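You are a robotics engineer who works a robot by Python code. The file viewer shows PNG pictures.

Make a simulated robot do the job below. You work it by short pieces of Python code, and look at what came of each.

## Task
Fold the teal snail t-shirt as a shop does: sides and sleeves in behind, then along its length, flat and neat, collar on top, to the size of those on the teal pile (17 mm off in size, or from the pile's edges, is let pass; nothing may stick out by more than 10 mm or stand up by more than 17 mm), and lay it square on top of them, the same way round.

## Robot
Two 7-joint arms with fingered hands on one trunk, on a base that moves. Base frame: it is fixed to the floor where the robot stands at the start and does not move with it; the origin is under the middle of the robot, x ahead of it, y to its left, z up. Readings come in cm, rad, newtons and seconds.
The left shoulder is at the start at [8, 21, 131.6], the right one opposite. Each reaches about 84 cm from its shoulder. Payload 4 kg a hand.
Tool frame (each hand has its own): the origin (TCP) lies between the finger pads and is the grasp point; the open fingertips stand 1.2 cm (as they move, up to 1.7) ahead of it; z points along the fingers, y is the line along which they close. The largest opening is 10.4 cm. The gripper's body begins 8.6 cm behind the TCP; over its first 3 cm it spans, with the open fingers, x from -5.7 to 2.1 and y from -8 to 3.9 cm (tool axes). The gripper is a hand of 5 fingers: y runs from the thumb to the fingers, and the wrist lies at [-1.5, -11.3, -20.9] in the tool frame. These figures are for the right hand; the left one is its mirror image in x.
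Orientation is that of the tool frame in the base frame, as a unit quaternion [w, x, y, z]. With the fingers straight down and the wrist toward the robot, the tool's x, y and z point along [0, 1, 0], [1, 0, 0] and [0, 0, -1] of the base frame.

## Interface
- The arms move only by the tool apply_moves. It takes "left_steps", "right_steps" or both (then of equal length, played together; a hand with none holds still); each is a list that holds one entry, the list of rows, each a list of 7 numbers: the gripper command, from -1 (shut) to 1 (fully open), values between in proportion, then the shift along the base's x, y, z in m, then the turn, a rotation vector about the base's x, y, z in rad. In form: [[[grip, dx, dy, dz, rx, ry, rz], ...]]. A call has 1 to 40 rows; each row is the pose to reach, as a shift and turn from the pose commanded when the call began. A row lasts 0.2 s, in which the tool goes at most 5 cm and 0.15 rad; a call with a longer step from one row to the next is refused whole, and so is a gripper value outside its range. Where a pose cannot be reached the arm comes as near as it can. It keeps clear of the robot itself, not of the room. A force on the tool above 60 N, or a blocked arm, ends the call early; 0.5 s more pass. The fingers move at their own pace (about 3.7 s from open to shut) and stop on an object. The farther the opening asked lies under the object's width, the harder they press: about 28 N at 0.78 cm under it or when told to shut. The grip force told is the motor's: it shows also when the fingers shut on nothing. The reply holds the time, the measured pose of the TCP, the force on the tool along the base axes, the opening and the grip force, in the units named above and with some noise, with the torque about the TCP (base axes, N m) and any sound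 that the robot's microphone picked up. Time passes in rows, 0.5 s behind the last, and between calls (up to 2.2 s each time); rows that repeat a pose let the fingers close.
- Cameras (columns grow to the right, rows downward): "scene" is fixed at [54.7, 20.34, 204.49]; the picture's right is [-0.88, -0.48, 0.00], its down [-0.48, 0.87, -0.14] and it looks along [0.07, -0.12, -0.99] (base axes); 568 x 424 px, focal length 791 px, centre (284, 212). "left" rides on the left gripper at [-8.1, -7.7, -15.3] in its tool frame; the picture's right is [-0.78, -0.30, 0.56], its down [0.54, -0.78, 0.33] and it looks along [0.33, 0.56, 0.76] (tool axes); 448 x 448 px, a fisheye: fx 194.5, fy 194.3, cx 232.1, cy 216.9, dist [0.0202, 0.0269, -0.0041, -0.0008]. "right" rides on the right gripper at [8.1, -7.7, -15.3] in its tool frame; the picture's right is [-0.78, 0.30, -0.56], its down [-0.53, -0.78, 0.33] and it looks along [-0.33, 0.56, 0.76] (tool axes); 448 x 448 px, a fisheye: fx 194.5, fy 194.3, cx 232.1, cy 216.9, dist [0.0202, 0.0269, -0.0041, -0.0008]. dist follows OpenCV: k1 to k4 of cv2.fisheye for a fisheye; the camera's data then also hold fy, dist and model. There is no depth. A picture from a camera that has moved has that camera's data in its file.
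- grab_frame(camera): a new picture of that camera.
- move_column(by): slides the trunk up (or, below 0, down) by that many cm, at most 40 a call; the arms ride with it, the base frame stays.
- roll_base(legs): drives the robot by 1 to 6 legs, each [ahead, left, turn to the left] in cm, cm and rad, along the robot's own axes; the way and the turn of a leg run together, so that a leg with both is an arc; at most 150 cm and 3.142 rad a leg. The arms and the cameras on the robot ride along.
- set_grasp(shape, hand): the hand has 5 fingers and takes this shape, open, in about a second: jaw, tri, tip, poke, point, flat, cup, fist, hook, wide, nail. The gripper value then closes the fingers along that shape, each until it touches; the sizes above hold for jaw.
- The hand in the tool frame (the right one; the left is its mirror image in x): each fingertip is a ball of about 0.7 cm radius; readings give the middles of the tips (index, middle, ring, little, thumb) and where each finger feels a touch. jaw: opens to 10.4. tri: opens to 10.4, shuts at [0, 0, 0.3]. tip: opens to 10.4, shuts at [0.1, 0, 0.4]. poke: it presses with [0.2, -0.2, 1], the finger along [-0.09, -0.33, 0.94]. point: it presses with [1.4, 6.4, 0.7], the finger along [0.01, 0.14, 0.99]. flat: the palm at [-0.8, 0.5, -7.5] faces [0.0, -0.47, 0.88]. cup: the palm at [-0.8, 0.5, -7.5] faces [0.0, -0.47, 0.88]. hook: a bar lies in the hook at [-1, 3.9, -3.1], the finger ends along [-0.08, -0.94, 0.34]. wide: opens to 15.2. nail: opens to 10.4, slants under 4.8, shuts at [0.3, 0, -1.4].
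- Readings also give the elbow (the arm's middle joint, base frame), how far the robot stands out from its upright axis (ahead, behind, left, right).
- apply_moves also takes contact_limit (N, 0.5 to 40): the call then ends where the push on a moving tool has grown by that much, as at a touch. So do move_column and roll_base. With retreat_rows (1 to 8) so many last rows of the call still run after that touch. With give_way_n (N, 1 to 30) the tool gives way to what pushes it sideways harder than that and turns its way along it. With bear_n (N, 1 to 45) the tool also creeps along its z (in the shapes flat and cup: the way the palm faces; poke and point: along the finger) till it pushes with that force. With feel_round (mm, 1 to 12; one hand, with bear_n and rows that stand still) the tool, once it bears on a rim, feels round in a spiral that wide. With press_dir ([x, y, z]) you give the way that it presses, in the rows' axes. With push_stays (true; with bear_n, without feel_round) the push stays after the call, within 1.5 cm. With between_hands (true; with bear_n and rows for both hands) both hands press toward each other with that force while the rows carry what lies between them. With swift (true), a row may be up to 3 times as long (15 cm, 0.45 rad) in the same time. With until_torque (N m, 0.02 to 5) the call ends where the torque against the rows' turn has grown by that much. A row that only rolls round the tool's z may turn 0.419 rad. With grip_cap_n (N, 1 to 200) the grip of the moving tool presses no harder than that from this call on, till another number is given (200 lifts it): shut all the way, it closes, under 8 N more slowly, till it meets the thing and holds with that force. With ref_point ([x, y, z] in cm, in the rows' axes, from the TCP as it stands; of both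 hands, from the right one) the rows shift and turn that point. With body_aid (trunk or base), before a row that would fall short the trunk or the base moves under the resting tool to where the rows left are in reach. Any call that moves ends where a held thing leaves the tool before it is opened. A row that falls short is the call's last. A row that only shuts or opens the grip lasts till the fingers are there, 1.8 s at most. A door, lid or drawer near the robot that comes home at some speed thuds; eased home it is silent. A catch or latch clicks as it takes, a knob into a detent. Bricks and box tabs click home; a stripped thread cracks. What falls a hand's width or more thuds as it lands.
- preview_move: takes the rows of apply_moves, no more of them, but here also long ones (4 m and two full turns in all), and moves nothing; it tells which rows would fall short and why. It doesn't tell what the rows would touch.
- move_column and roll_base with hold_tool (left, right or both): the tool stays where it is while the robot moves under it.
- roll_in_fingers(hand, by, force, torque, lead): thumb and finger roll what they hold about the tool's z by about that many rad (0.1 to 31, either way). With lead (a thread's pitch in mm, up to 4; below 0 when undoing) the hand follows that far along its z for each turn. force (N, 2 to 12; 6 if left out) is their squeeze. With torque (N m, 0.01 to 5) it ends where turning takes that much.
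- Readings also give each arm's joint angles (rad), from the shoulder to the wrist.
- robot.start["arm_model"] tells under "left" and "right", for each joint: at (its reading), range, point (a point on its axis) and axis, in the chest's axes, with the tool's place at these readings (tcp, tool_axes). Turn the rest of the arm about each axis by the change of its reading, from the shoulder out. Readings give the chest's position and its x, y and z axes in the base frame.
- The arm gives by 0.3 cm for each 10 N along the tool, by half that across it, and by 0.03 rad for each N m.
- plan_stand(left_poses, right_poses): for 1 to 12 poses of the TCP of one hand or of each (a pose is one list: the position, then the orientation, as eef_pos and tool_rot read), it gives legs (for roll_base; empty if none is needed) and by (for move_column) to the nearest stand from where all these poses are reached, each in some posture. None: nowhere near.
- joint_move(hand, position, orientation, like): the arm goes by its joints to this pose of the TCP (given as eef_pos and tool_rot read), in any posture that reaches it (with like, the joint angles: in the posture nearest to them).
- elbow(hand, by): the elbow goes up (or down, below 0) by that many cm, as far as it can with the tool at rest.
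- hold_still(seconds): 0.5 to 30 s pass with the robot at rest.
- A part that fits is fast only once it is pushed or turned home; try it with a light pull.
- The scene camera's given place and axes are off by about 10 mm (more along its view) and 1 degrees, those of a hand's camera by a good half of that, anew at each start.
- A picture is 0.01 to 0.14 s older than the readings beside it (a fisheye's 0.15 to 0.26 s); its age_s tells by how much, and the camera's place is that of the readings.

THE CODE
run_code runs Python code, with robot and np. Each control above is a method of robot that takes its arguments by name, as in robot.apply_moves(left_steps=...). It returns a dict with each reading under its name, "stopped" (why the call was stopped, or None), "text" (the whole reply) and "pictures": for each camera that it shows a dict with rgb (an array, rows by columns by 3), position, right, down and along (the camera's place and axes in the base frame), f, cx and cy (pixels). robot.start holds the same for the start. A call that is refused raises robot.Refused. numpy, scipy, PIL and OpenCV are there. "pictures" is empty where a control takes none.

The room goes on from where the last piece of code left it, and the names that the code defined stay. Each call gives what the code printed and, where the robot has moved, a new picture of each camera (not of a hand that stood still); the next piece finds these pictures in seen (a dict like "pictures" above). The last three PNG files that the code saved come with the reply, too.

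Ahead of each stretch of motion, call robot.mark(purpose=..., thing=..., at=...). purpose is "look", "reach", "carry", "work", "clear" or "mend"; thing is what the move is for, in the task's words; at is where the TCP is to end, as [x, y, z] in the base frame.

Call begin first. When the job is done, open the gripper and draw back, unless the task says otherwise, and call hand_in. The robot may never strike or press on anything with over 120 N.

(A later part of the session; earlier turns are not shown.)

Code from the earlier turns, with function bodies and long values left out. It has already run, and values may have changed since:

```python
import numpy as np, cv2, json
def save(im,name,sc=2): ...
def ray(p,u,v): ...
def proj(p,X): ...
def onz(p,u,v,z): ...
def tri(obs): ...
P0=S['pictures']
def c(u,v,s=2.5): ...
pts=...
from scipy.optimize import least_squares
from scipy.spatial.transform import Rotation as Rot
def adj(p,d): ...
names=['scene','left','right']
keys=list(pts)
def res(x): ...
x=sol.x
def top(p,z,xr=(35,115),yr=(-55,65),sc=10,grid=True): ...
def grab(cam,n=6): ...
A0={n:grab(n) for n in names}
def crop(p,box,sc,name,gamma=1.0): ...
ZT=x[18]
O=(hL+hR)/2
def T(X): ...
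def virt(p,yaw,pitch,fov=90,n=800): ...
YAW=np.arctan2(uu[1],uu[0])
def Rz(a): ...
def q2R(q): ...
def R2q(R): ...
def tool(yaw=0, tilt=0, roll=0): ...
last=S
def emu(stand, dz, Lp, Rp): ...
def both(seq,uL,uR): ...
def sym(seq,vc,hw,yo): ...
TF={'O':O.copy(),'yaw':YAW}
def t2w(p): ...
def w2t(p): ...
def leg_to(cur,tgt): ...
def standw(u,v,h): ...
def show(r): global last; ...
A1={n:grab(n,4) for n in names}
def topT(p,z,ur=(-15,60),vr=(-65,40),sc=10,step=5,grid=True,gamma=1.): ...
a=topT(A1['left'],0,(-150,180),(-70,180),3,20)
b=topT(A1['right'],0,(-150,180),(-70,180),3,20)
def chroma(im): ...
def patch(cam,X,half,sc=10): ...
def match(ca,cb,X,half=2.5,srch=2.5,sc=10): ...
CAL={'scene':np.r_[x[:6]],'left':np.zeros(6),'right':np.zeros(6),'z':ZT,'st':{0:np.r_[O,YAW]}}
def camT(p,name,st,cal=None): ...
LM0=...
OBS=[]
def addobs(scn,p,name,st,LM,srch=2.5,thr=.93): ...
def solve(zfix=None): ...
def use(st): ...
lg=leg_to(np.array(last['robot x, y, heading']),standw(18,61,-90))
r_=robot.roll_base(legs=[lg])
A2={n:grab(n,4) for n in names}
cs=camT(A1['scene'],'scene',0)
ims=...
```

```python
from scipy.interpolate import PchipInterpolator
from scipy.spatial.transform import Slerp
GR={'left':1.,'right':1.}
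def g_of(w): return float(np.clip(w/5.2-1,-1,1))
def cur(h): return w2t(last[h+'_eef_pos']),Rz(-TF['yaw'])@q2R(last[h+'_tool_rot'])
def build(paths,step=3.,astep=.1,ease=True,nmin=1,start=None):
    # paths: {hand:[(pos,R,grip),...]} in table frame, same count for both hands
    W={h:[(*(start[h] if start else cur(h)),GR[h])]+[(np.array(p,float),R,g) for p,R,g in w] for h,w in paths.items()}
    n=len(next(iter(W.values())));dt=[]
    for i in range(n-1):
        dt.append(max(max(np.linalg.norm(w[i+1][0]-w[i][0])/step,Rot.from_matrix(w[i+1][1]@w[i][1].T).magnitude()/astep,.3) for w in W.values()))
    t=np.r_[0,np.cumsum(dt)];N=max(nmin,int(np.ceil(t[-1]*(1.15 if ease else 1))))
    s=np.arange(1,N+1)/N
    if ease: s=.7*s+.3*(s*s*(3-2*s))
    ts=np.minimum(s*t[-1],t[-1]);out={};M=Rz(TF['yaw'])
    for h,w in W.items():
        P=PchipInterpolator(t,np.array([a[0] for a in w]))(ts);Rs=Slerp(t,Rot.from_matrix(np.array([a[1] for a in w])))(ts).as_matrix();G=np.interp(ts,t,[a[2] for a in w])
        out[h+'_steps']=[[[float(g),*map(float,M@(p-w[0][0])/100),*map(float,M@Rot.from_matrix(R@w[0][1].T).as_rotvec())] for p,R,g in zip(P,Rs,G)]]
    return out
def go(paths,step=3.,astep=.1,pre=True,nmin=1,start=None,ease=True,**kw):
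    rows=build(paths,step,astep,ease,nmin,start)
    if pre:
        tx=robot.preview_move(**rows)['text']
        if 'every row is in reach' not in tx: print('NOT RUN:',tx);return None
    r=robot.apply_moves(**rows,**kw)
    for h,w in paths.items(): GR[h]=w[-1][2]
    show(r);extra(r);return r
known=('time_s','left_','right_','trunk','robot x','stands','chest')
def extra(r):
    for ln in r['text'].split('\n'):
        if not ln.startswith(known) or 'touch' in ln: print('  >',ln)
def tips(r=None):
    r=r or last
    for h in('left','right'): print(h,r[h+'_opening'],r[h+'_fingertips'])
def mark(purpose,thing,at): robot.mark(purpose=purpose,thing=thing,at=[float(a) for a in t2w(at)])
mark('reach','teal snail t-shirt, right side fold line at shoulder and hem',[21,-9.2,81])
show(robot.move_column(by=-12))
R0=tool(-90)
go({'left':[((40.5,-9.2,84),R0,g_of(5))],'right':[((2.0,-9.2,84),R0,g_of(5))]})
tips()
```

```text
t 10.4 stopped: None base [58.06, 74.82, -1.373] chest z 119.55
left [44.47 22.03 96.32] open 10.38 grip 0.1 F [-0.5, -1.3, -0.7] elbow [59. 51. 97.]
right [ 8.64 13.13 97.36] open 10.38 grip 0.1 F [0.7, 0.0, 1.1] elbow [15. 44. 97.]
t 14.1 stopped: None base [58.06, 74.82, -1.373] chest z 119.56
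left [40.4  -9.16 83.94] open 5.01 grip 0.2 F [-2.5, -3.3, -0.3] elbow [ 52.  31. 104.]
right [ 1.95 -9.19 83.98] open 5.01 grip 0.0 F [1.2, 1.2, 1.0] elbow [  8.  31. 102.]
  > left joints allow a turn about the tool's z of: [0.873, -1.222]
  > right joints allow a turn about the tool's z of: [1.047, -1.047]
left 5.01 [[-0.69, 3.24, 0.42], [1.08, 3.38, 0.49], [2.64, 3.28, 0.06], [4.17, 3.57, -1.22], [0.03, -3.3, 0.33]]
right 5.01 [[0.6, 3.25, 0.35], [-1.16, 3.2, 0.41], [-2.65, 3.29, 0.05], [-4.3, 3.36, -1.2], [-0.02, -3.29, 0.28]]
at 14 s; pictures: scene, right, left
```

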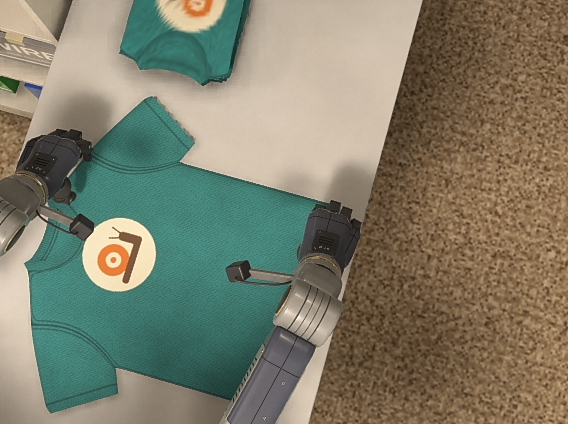

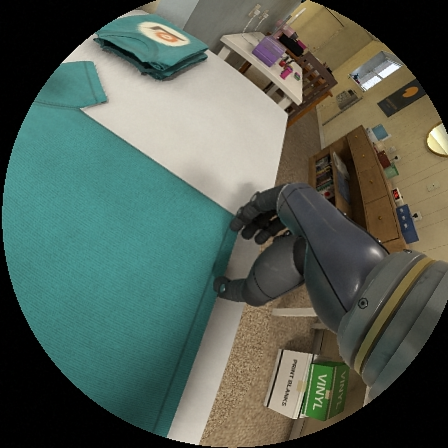

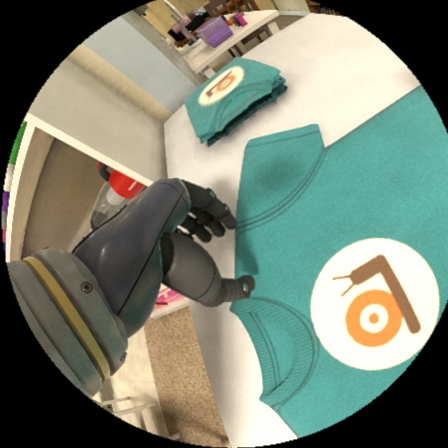

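```python
A3={n:grab(n,3) for n in names}
print([addobs(A1['scene'],A3[n],n,2,LM0,1.2,.95) for n in('left','right')]);solve();use(2)
cs=camT(A1['scene'],'scene',0)
for k in keys: print(k,np.round(onz(cs,*c(*pts[k][0]),CAL['z']),2))
R1=tool(-90,1)
r_=go({'left':[((40.2,-9.2,81.6),R1,g_of(5))],'right':[((2.1,-9.2,81.6),R1,g_of(5))]},step=1.,contact_limit=6)
r_=go({'left':[((40.2,-9.2,81.5),R1,g_of(5))]*1,'right':[((2.1,-9.2,81.5),R1,g_of(5))]},nmin=3,bear_n=7) if r_ and not r_['stopped'] else r_
tips();print(last['text'])
```

```text
[6, 4]
n 69 rms px 0.73 max 6.59 z 80.35 {'scene': array([ 1.031, -0.121, -1.148, -0.012, -0.017, -0.002]), 'left': array([ 0.01 , -0.057,  0.116, -0.005, -0.002, -0.001]), 'right': array([ 0.049,  0.111, -0.564,  0.001,  0.009,  0.007])} {0: array([56.033, 14.588,  0.229]), 1: array([53.667, 12.061,  0.206]), 2: array([52.332, 12.34 ,  0.197])}
hemR [ -0.38 -16.65  80.35]
hemL [-0.33 16.55 80.35]
pitR [ 25.65 -16.79  80.35]
pitL [25.79 16.53 80.35]
slvRtop [ 32.99 -26.08  80.35]
slvRbot [ 24.33 -20.62  80.35]
logo [ 3.053e+01 -7.000e-02  8.035e+01]
neckR [44.35 -5.47 80.35]
neckL [44.42  5.23 80.35]
t 16.1 stopped: None base [58.06, 74.82, -1.373] chest z 119.56
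left [40.14 -9.13 81.71] open 5.01 grip 0.1 F [-2.1, -0.9, -2.0] elbow [ 52.  31. 102.]
right [ 2.13 -9.14 81.56] open 5.01 grip 0.0 F [0.0, 0.9, 1.4] elbow [  8.  32. 100.]
  > left joints allow a turn about the tool's z of: [1.047, -1.222]
  > right joints allow a turn about the tool's z of: [1.222, -1.047]
t 17.0 stopped: None base [58.06, 74.82, -1.373] chest z 119.6
left [40.14 -9.27 81.31] open 5.1 grip 0.0 F [-0.3, 0.7, 9.5] elbow [ 51.  31. 102.]
right [ 2.03 -9.17 81.36] open 5.04 grip 0.1 F [1.6, 0.7, 4.8] elbow [  8.  32. 100.]
  > left joints allow a turn about the tool's z of: [0.873, -1.222]
  > right joints allow a turn about the tool's z of: [1.047, -1.047]
left 5.1 [[-0.69, 3.24, 0.42], [1.08, 3.38, 0.49], [2.64, 3.28, 0.06], [4.17, 3.57, -1.22], [0.05, -3.46, 0.3]]
right 5.04 [[0.6, 3.25, 0.35], [-1.16, 3.2, 0.41], [-2.65, 3.29, 0.05], [-4.3, 3.36, -1.2], [0.13, -3.28, 0.3]]
time_s: 17.0
left_eef_pos: [93.51, 11.12, 81.31]
left_tool_rot: [0.012, 0.995, 0.097, -0.002]
left_wrist_force: [-0.3, 0.7, 9.5]
left_ft_torque: [0.24, 0.01, 0.01]
left_opening: 5.1
left_finger_force: 0.0
left_shape: jaw
left_fingertips: [[-0.69, 3.24, 0.42], [1.08, 3.38, 0.49], [2.64, 3.28, 0.06], [4.17, 3.57, -1.22], [0.05, -3.46, 0.3]]
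left_joint angles: [0.476, 0.983, -1.084, 0.887, 0.609, -0.881, 0.363]
left_elbow: [96.7, 52.9, 102.2]
right_eef_pos: [56.12, 3.75, 81.36]
right_tool_rot: [0.012, 0.995, 0.098, 0.0]
right_wrist_force: [1.6, 0.7, 4.8]
right_ft_torque: [0.13, 0.36, 0.05]
right_opening: 5.04
right_finger_force: 0.1
right_shape: jaw
right_fingertips: [[0.6, 3.25, 0.35], [-1.16, 3.2, 0.41], [-2.65, 3.29, 0.05], [-4.3, 3.36, -1.2], [0.13, -3.28, 0.3]]
right_joint angles: [-0.436, 0.913, 0.878, 0.888, -0.497, -0.922, -0.257]
right_elbow: [53.8, 45.2, 100.3]
left joints allow a turn about the tool's z of: [0.873, -1.222]
right joints allow a turn about the tool's z of: [1.047, -1.047]
trunk travel left (down, up): [-57.1, 26.9]
robot x, y, heading: [58.06, 74.82, -1.373]
stands out: [76.0, 27.0, 41.0, 30.0]
chest position: [58.06, 74.61, 119.6]
chest axes: [[0.1941, -0.981, -0.0011], [0.981, 0.1941, -0.0002], [0.0004, -0.001, 1.0]]
at 17 s; pictures: scene, right, left
```

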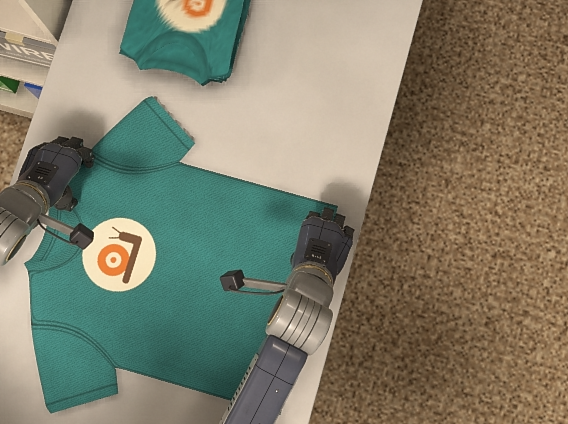

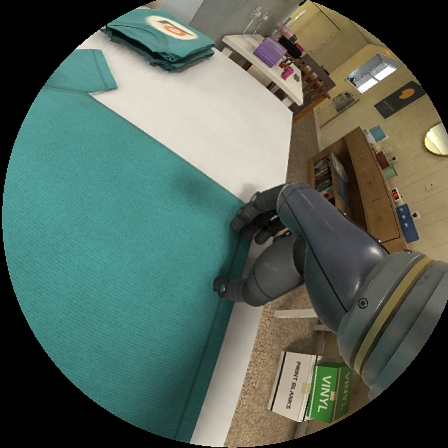

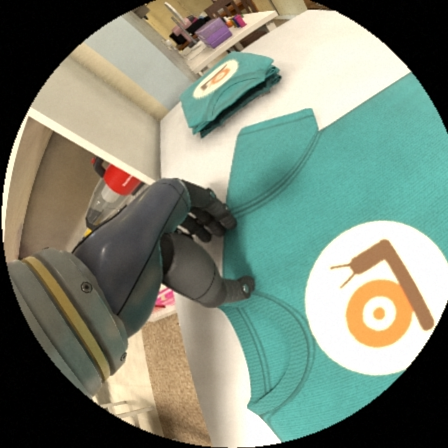

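```python
A4={n:grab(n,3) for n in names}
def LMs():
    cs=camT(A1['scene'],'scene',0);f=lambda u,v:onz(cs,*c(u,v),CAL['z'])[:2]
    return [f(844,515),f(701,1036),f(450,405),f(290,917),f(383,240),f(125,1031),f(487,354),f(294,982),f(283,650),f(340,600),f(118,496),f(63,658)]
for it in range(2):
    OBS.clear();LM0=LMs()
    print([addobs(A1['scene'],A[n],n,st,LM0,1.2,.96) for A,st in((A0,0),(A1,1),(A2,2),(A3,2),(A4,2)) for n in('left','right')])
    solve(80.3)
    cs=camT(A1['scene'],'scene',0)
    err=[np.linalg.norm(proj(camT(p,nm,st),onz(cs,*a,CAL['z']))-b) for _,a,p,nm,st,b in OBS]
    OBS[:]=[o for o,e in zip(OBS,err) if e<1.8];solve(80.3)
use(2);show(last);cs=camT(A1['scene'],'scene',0)
for k in keys: print(k,np.round(onz(cs,*c(*pts[k][0]),CAL['z']),2))
def tipsT(h,r=None):
    r=r or last;p=w2t(r[h+'_eef_pos']);R=Rz(-TF['yaw'])@q2R(r[h+'_tool_rot']);return p+np.array(r[h+'_fingertips'])@R.T
im=topT(cs,CAL['z'],(-6,50),(-30,30),16)
for h in('left','right'):
    print(np.round(tipsT(h),2))
    for t in tipsT(h): cv2.circle(im,(int((30-t[1])*16),int((50-t[0])*16)),11,(255,0,0),2)
save(im,'a.png',1)
save(A4['left']['rgb'],'l.png',2.2);save(A4['right']['rgb'],'r.png',2.2)
```

```text
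[8, 10, 8, 10, 11, 12, 6, 3, 6, 2]
n 76 rms px 0.75 max 6.59 z 80.3 {'scene': array([ 1.063, -0.157, -1.113, -0.012, -0.017, -0.003]), 'left': array([ 0.032, -0.037,  0.137, -0.005, -0.002, -0.001]), 'right': array([ 0.049,  0.113, -0.563, -0.   ,  0.009,  0.008])} {0: array([56.033, 14.588,  0.229]), 1: array([53.612, 12.024,  0.207]), 2: array([52.25 , 12.368,  0.197])}
n 75 rms px 0.4 max 1.8 z 80.3 {'scene': array([ 0.921,  0.004, -1.34 , -0.014, -0.018, -0.006]), 'left': array([ 0.152, -0.097,  0.127, -0.003, -0.003,  0.002]), 'right': array([-0.047,  0.094, -0.48 , -0.002,  0.011,  0.01 ])} {0: array([56.033, 14.588,  0.229]), 1: array([53.472, 12.097,  0.206]), 2: array([52.178, 12.526,  0.196])}
[8, 10, 8, 10, 11, 12, 6, 3, 6, 2]
n 76 rms px 0.4 max 1.78 z 80.3 {'scene': array([ 0.894,  0.065, -1.342, -0.014, -0.019, -0.006]), 'left': array([ 0.164, -0.122,  0.136, -0.003, -0.003,  0.002]), 'right': array([-0.033,  0.086, -0.456, -0.002,  0.011,  0.01 ])} {0: array([56.033, 14.588,  0.229]), 1: array([53.441, 12.085,  0.206]), 2: array([52.131, 12.516,  0.196])}
n 75 rms px 0.38 max 1.83 z 80.3 {'scene': array([ 0.923,  0.047, -1.355, -0.014, -0.019, -0.007]), 'left': array([ 0.169, -0.139,  0.161, -0.003, -0.003,  0.003]), 'right': array([-0.04 ,  0.077, -0.433, -0.002,  0.011,  0.011])} {0: array([56.033, 14.588,  0.229]), 1: array([53.414, 12.056,  0.206]), 2: array([52.108, 12.505,  0.196])}
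t 17.0 stopped: None base [58.06, 74.82, -1.373] chest z 119.6
left [40.34 -9.42 81.31] open 5.1 grip 0.0 F [-0.3, 0.7, 9.5] elbow [ 52.  31. 102.]
right [ 2.23 -9.37 81.36] open 5.04 grip 0.1 F [1.6, 0.7, 4.8] elbow [  8.  32. 100.]
hemR [ -0.37 -16.74  80.3 ]
hemL [-0.17 16.42 80.3 ]
pitR [ 25.64 -17.02  80.3 ]
pitL [25.92 16.27 80.3 ]
slvRtop [ 32.94 -26.35  80.3 ]
slvRbot [ 24.3  -20.84  80.3 ]
logo [30.59 -0.33 80.3 ]
neckR [44.38 -5.8  80.3 ]
neckL [44.49  4.9  80.3 ]
[[ 39.64 -12.67  80.97]
 [ 41.41 -12.81  80.89]
 [ 42.97 -12.71  81.31]
 [ 44.51 -12.97  82.59]
 [ 40.39  -5.97  80.93]]
[[  2.83 -12.63  81.09]
 [  1.07 -12.58  81.03]
 [ -0.42 -12.66  81.39]
 [ -2.07 -12.7   82.65]
 [  2.36  -6.1   80.98]]
at 17 s; pictures: a.png, l.png, r.png
```

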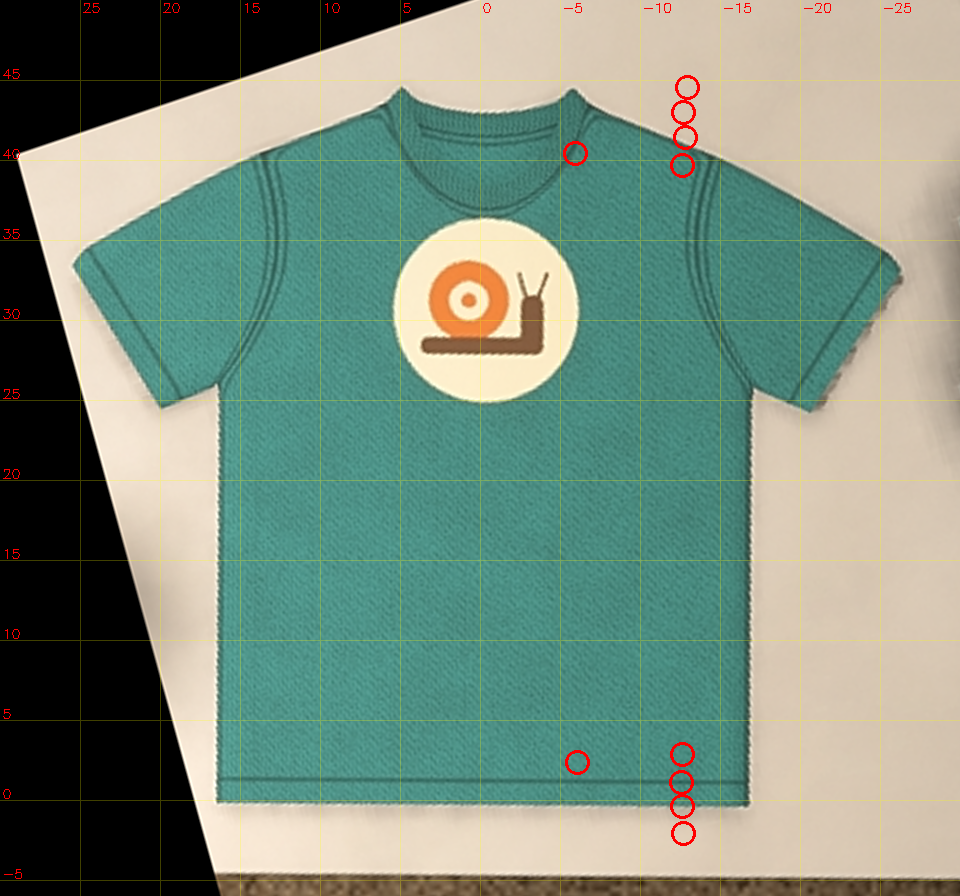

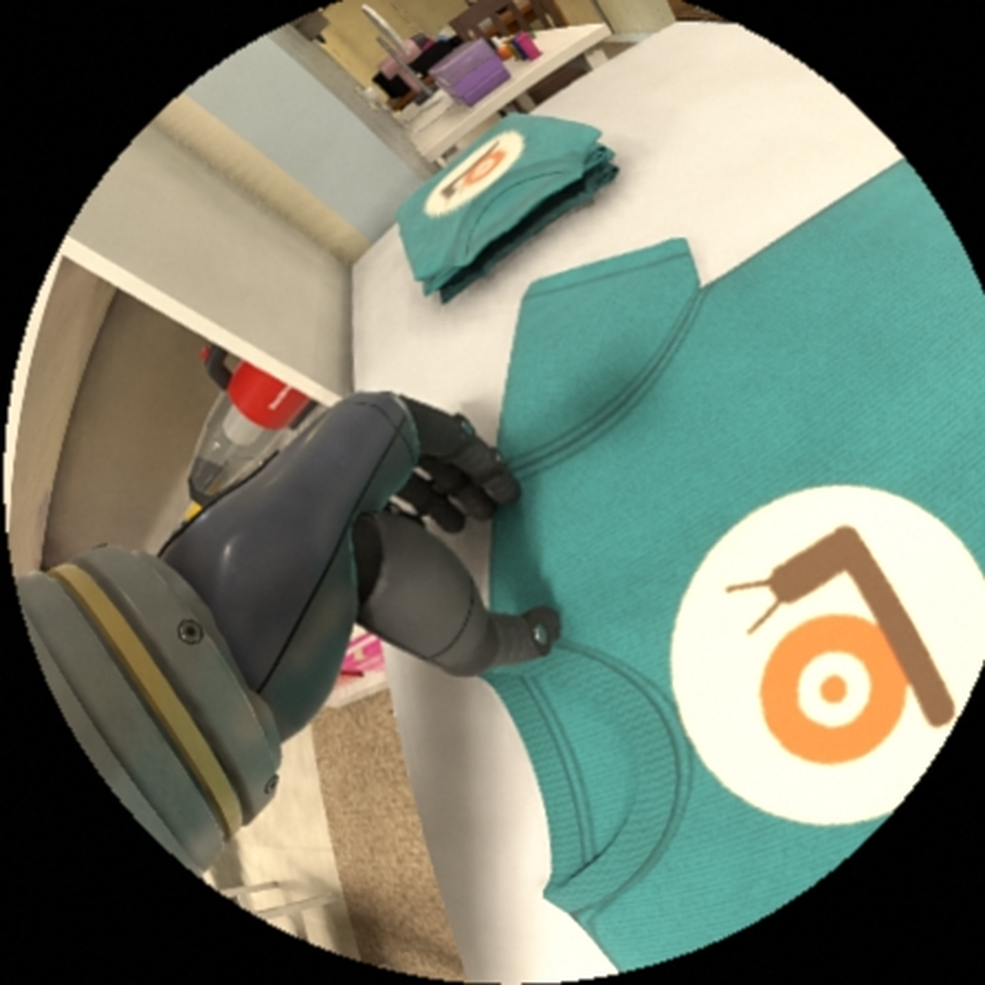

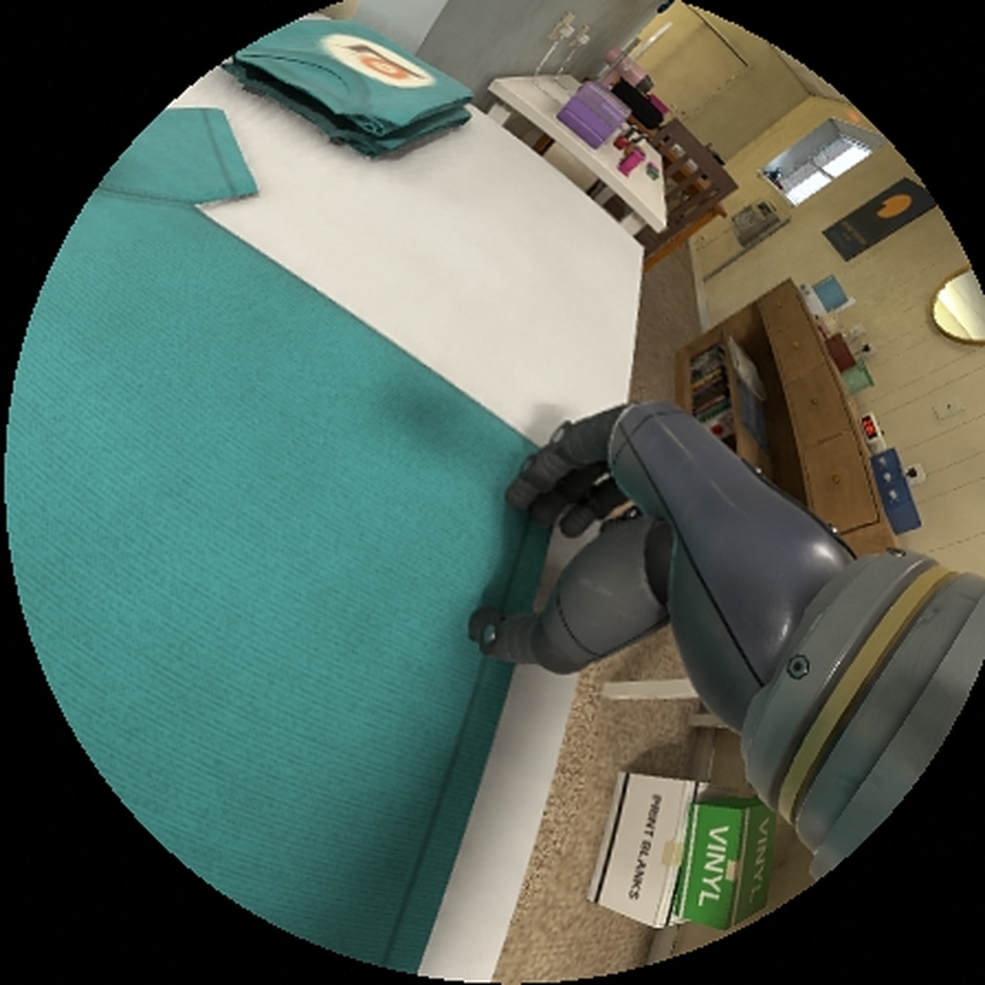

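```python
def pinch(hands,n=14,bear=7,hold=3,**kw):
    rows={h+'_steps':[[[float(g),0,0,0,0,0,0] for g in list(np.linspace(GR[h],-1,n+1)[1:])+[-1]*hold]] for h in hands}
    r=robot.apply_moves(**rows,bear_n=bear,**kw)
    for h in hands:GR[h]=-1.
    show(r);extra(r);tips();return r
mark('work','teal snail t-shirt: pinch the right side fold line',[21,-9.3,81.3])
pinch(['left','right'])
save(seen['left']['rgb'],'l.png',2.2) if False else None
B={n:grab(n,2) for n in names}
crop(B['left'],(150,170,330,350),5,'l.png');crop(B['right'],(140,170,320,350),5,'r.png')
```

```text
t 23.5 stopped: None base [58.06, 74.82, -1.373] chest z 119.57
left [40.3  -9.53 81.22] open 0.78 grip 28.1 F [-2.2, -0.5, 6.9] elbow [ 52.  31. 102.]
right [ 2.29 -9.5  81.24] open 0.63 grip 27.9 F [-0.3, 3.4, 8.2] elbow [  8.  32. 100.]
  > left joints allow a turn about the tool's z of: [0.873, -1.222]
  > right joints allow a turn about the tool's z of: [1.047, -1.047]
left 0.78 [[-0.37, 1.21, 0.4], [1.0, 1.12, 0.28], [2.72, 0.6, 0.06], [4.25, 0.76, -1.18], [-0.14, -0.21, -0.03]]
right 0.63 [[0.53, 1.27, 0.42], [-1.14, 1.11, 0.34], [-2.73, 0.69, 0.01], [-4.34, 0.89, -1.22], [0.16, -0.08, -0.02]]
at 23 s; pictures: scene, right, left, l.png, r.png
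```

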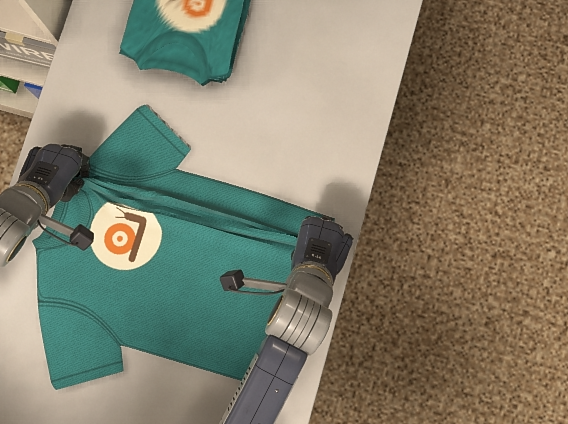

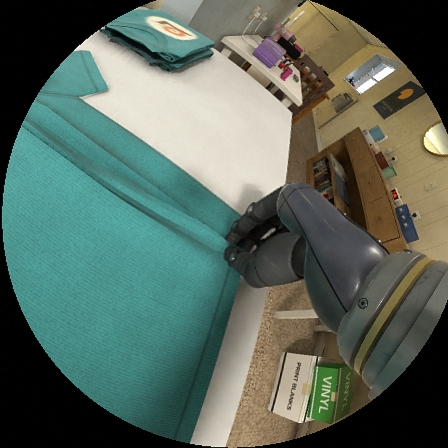

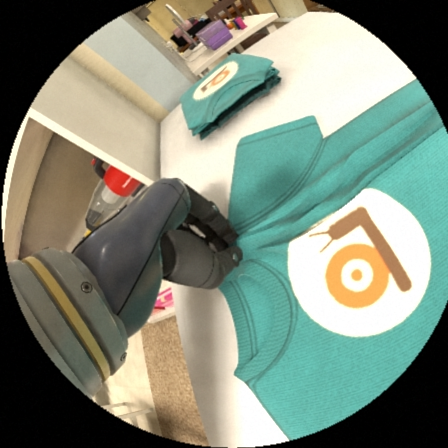

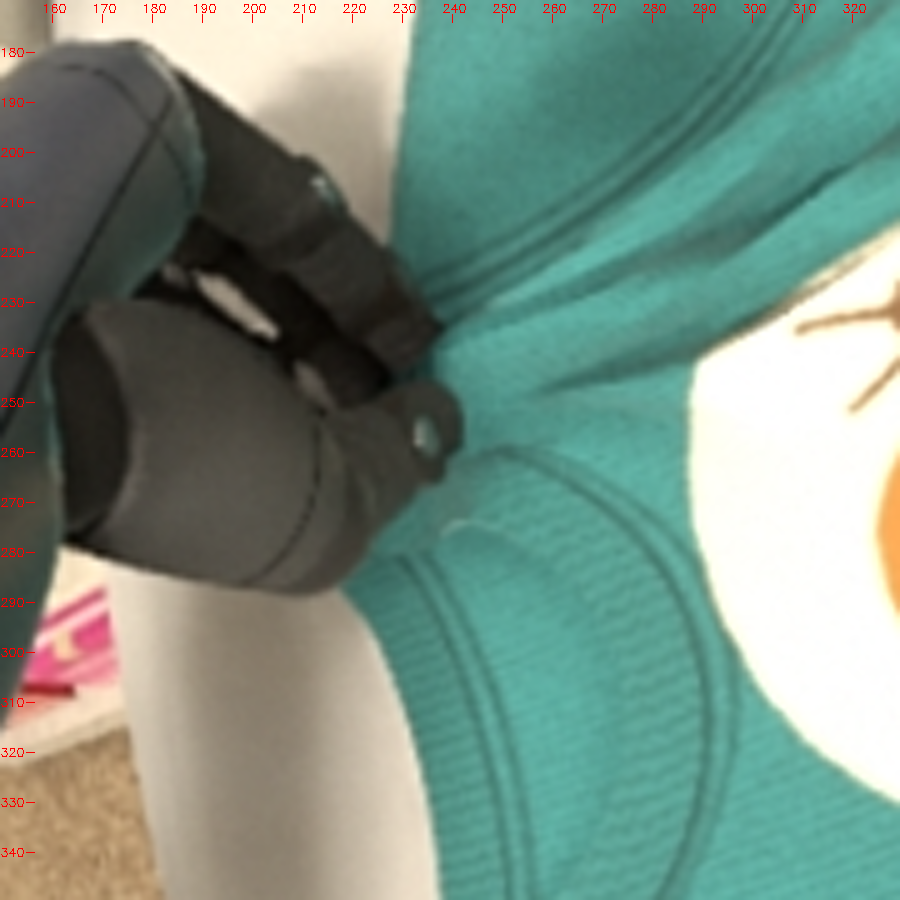

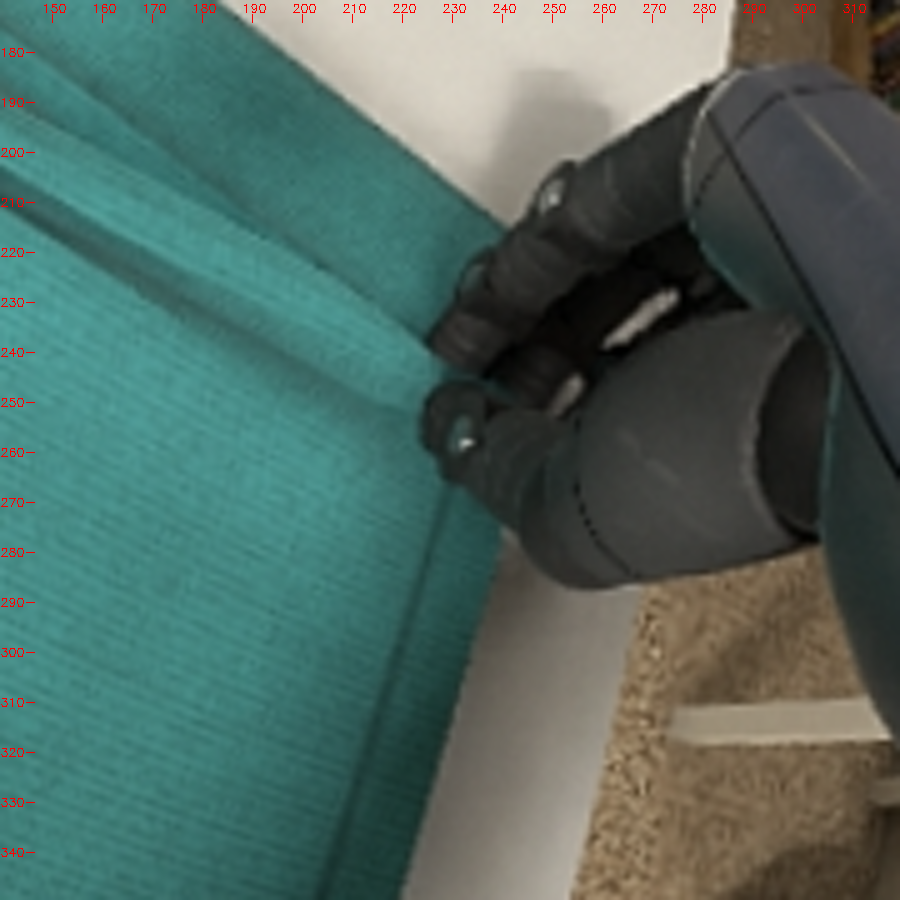

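```python
def sview(p=None,z=None,ur=(-10,52),vr=(-35,30),sc=16,step=2,gamma=.8):
    p=p or grab('scene',3);return topT(camT(p,'scene',0),z or CAL['z'],ur,vr,sc,step,gamma=gamma)
save(sview(B['scene']),'a.png',1)
save(topT(camT(B['right'],'right',2),CAL['z'],(-10,52),(-35,30),16,2),'b.png',1)
```

```text
at 23 s; pictures: a.png, b.png
```

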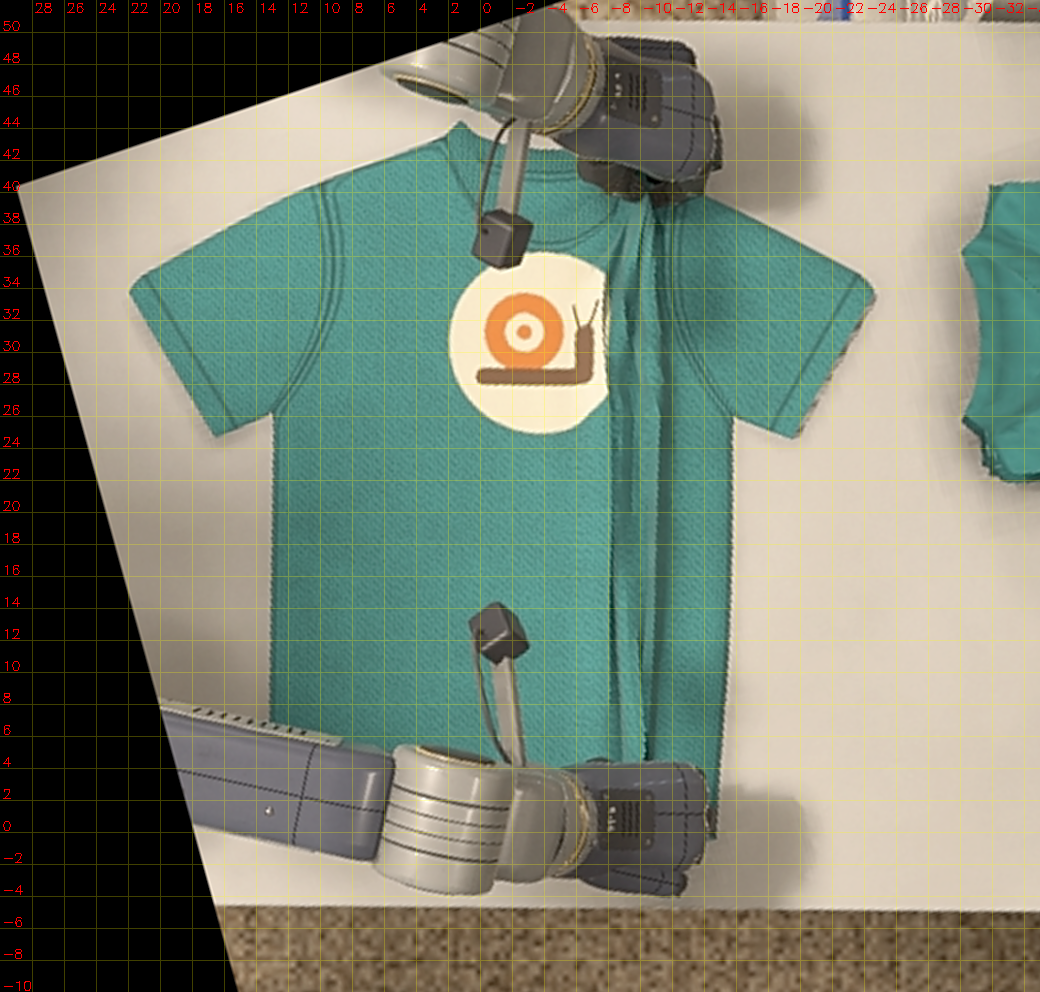

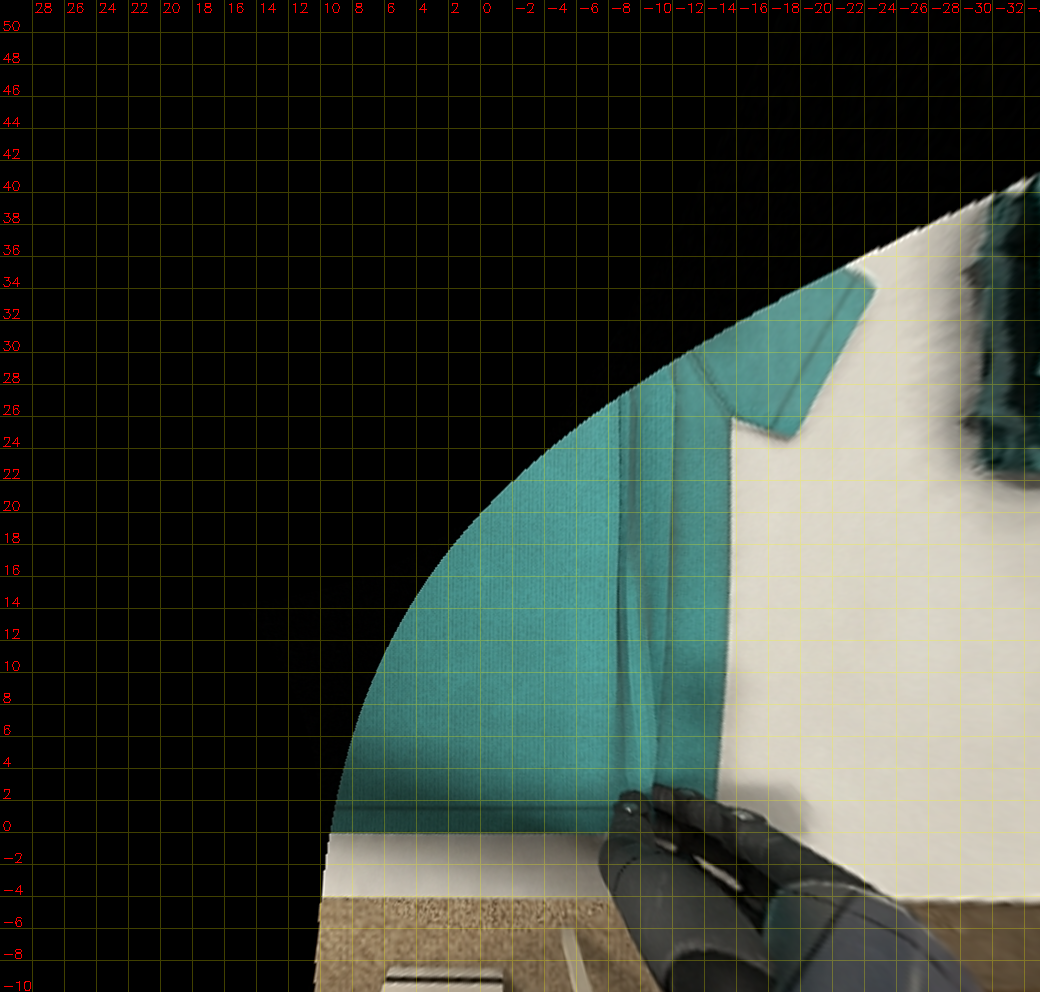

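```python
def pair(seq,uL=40.3,uR=2.25):
    # seq: (du,v,z,tilt,stretch,grip)
    return {'left':[((uL+du+s/2,v,z),tool(-90,t),g) for du,v,z,t,s,g in seq],'right':[((uR+du-s/2,v,z),tool(-90,t),g) for du,v,z,t,s,g in seq]}
mark('work','teal snail t-shirt: turn it over with its right side folded in',[17,-22,116])
go(pair([(0,-9.5,86,3,.2,-1),(-2,-14,101,20,.4,-1),(-4,-22,116,35,.4,-1)]),step=2.2)
B={n:grab(n,2) for n in names}
save(B['left']['rgb'],'l.png',2.2);save(B['right']['rgb'],'r.png',2.2);save(B['scene']['rgb'],'s.png',2)
```

```text
t 28.0 stopped: None base [58.06, 74.82, -1.373] chest z 119.57
left [ 36.53 -21.89 115.38] open 0.63 grip 27.8 F [-2.2, -1.0, -0.6] elbow [ 50.  24. 114.]
right [ -2.01 -21.94 115.61] open 0.21 grip 28.5 F [0.9, 1.2, -2.3] elbow [  6.  24. 112.]
  > left joints allow a turn about the tool's z of: [1.047, -1.222]
  > right joints allow a turn about the tool's z of: [1.222, -1.047]
at 29 s; pictures: scene, right, left, l.png, r.png, s.png
```

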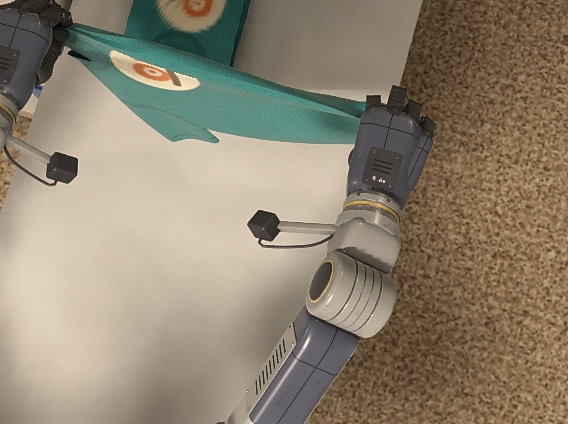

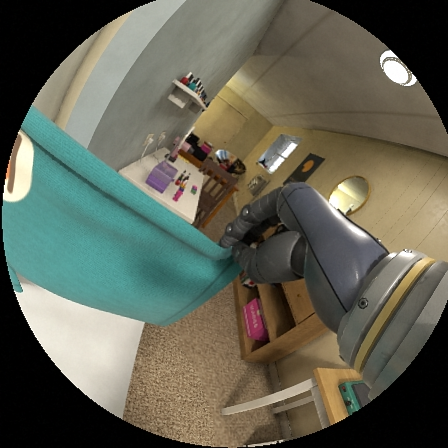

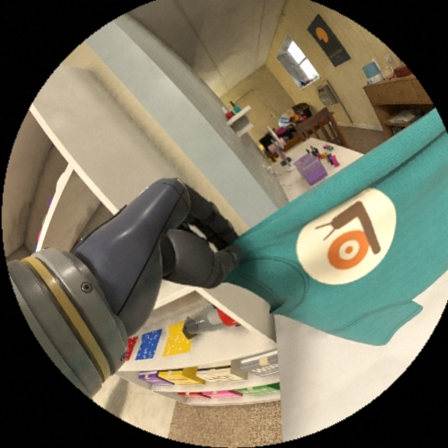

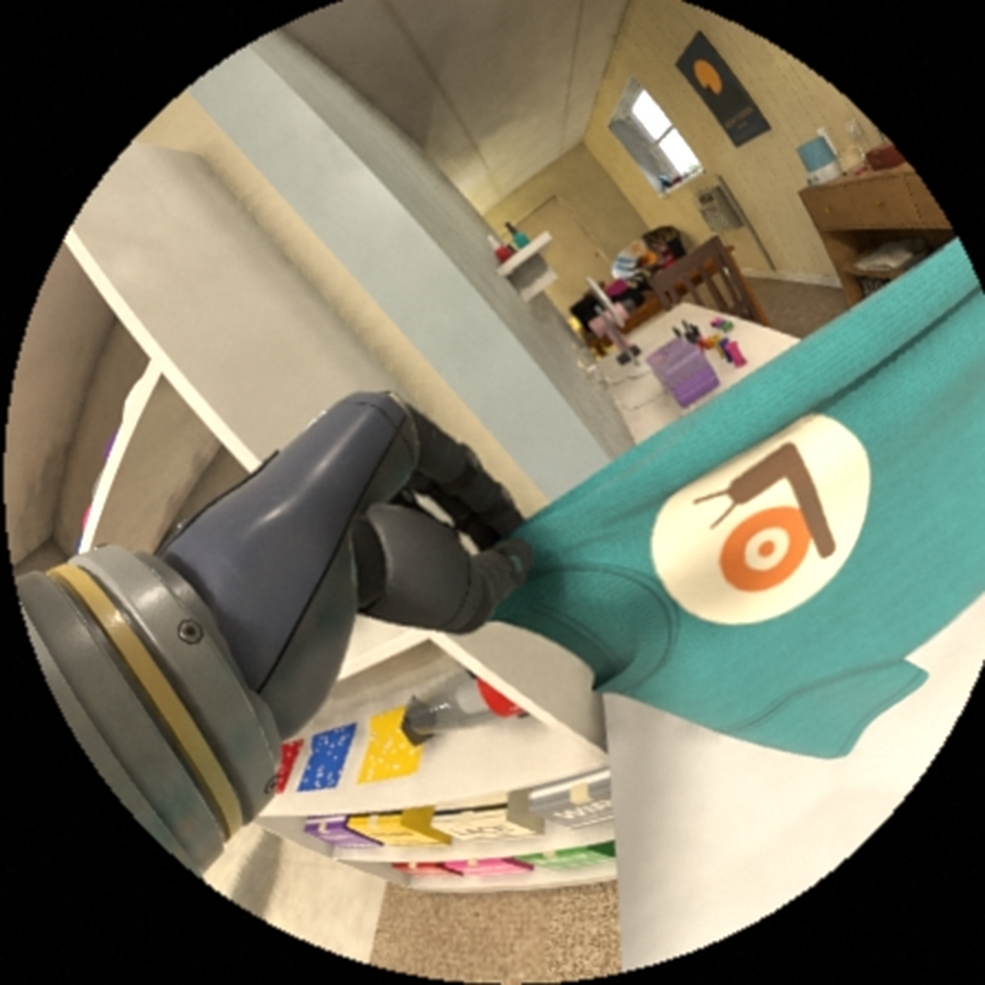

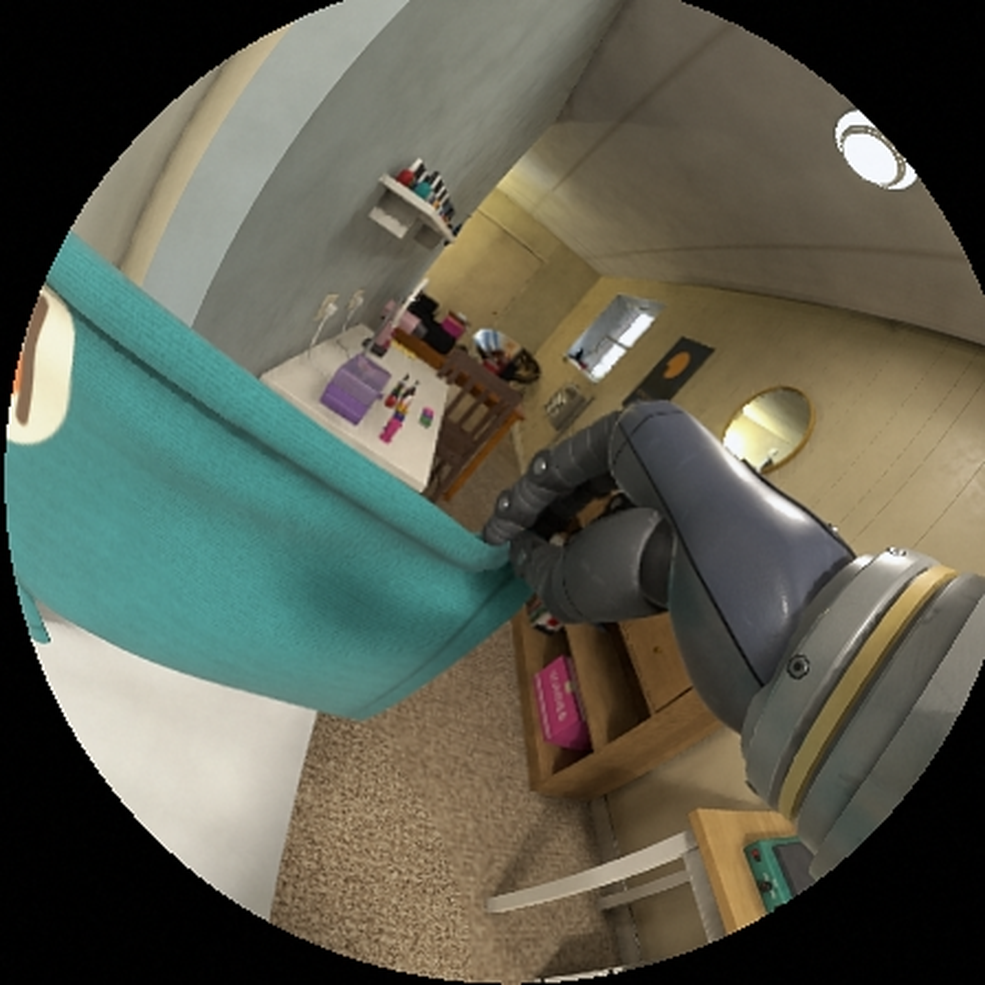

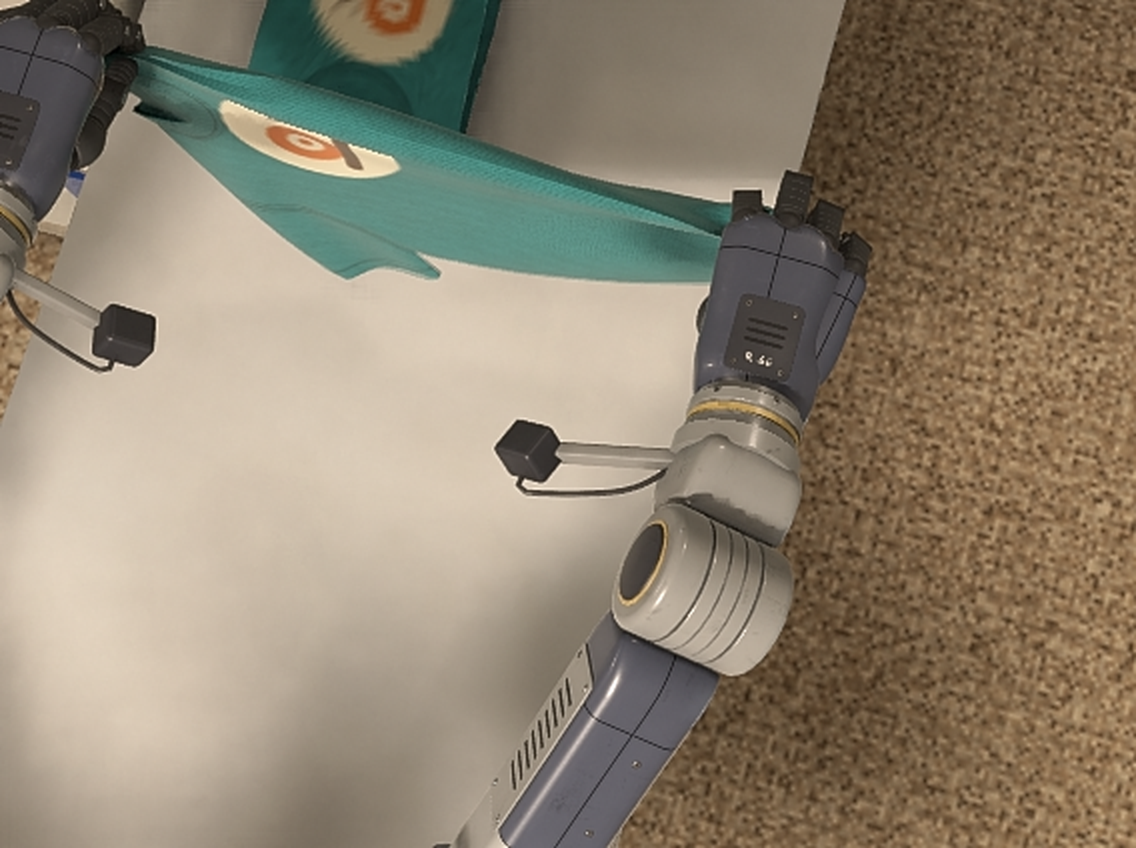

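```python
cs=camT(B['scene'],'scene',0);cl=camT(B['left'],'left',2);cr=camT(B['right'],'right',2)
print('slv top',tri([(cs,*c(348,279,2)),(cl,*c(845,757,2.2))]))
print('slv bot',tri([(cs,*c(439,276,2)),(cl,*c(926,677,2.2)),(cr,*c(45,641,2.2))]))
print('snail',tri([(cs,*c(311,143,2)),(cl,*c(767,549,2.2))]))
print('neck',tri([(cs,*c(134,107,2)),(cl,*c(593,691,2.2))]))
tips()
crop(B['scene'],(110,80,250,160),8,'a.png',.8);crop(B['left'],(300,250,440,360),7,'b.png')
```

```text
slv top (array([ 27.46854303, -20.21247364,  81.12681208]), [array([-0.1, -0.6]), array([0.4, 0.3])])
slv bot (array([ 19.6319495 , -20.32285983,  88.64316814]), [array([-2.5,  0.8]), array([ 0.3, -0.4]), array([1.9, 0.2])])
snail (array([ 26.60200171, -22.4232724 , 107.77808264]), [array([-1.1, -1.1]), array([1.8, 0.1])])
neck (array([ 39.63623557, -22.8935848 , 103.47426369]), [array([-0., -0.]), array([ 0., -0.])])
left 0.63 [[-0.24, 1.31, 0.31], [1.12, 1.13, 0.26], [2.75, 0.65, -0.05], [4.25, 0.76, -1.18], [0.07, -0.11, -0.02]]
right 0.21 [[1.0, 0.65, 0.37], [-1.04, 1.57, 0.64], [-2.7, 0.48, -0.03], [-4.15, 0.58, -1.18], [-0.28, 0.55, -0.19]]
at 29 s; pictures: a.png, b.png
```

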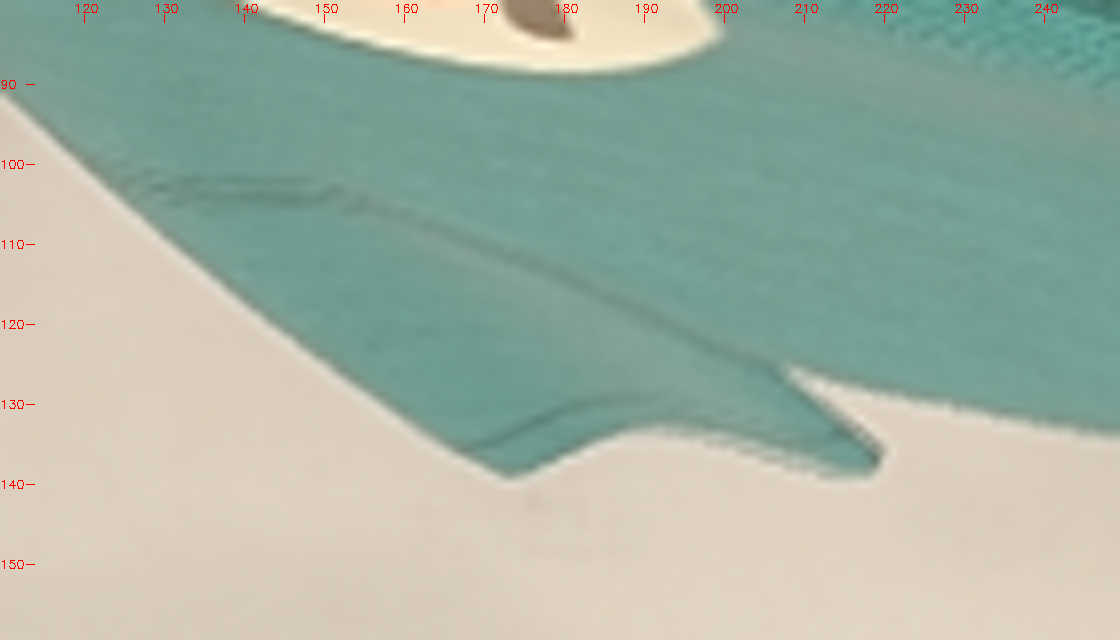

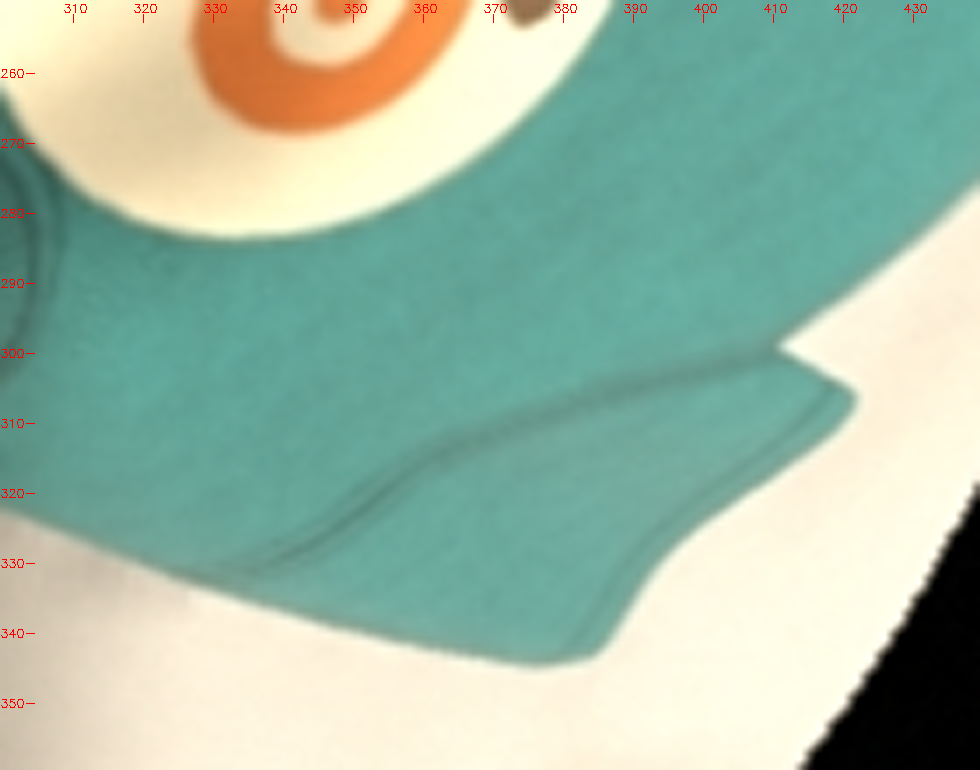

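```python
mark('work','teal snail t-shirt: lay it face down, first side folded in',[14,20,82])
seq=[(-7.3,-23.5,117,35,.4,-1),(-7.3,-17,114.3,35,.4,-1),(-7.3,-9,109.5,35,.4,-1),(-7.3,4,97,35,.4,-1),(-7.3,16,85.5,35,.4,-1),(-7.3,19,83.5,35,.4,-1)]
go(pair(seq),step=2.0)
B={n:grab(n,2) for n in names}
save(sview(B['scene'],ur=(-12,46)),'a.png',1);save(B['left']['rgb'],'l.png',2.2);save(B['right']['rgb'],'r.png',2.2)
```

```text
t 36.9 stopped: None base [58.06, 74.82, -1.373] chest z 119.61
left [33.18 19.16 83.56] open 0.63 grip 27.7 F [-1.6, -1.2, 0.7] elbow [34. 70. 96.]
right [-5.27 19.18 83.49] open 0.21 grip 27.6 F [0.6, 1.3, -1.5] elbow [-10.  70.  97.]
  > left joints allow a turn about the tool's z of: [1.222, 0.0]
  > right joints allow a turn about the tool's z of: [0.349, -0.873]
at 37 s; pictures: scene, right, left, a.png, l.png, r.png
```

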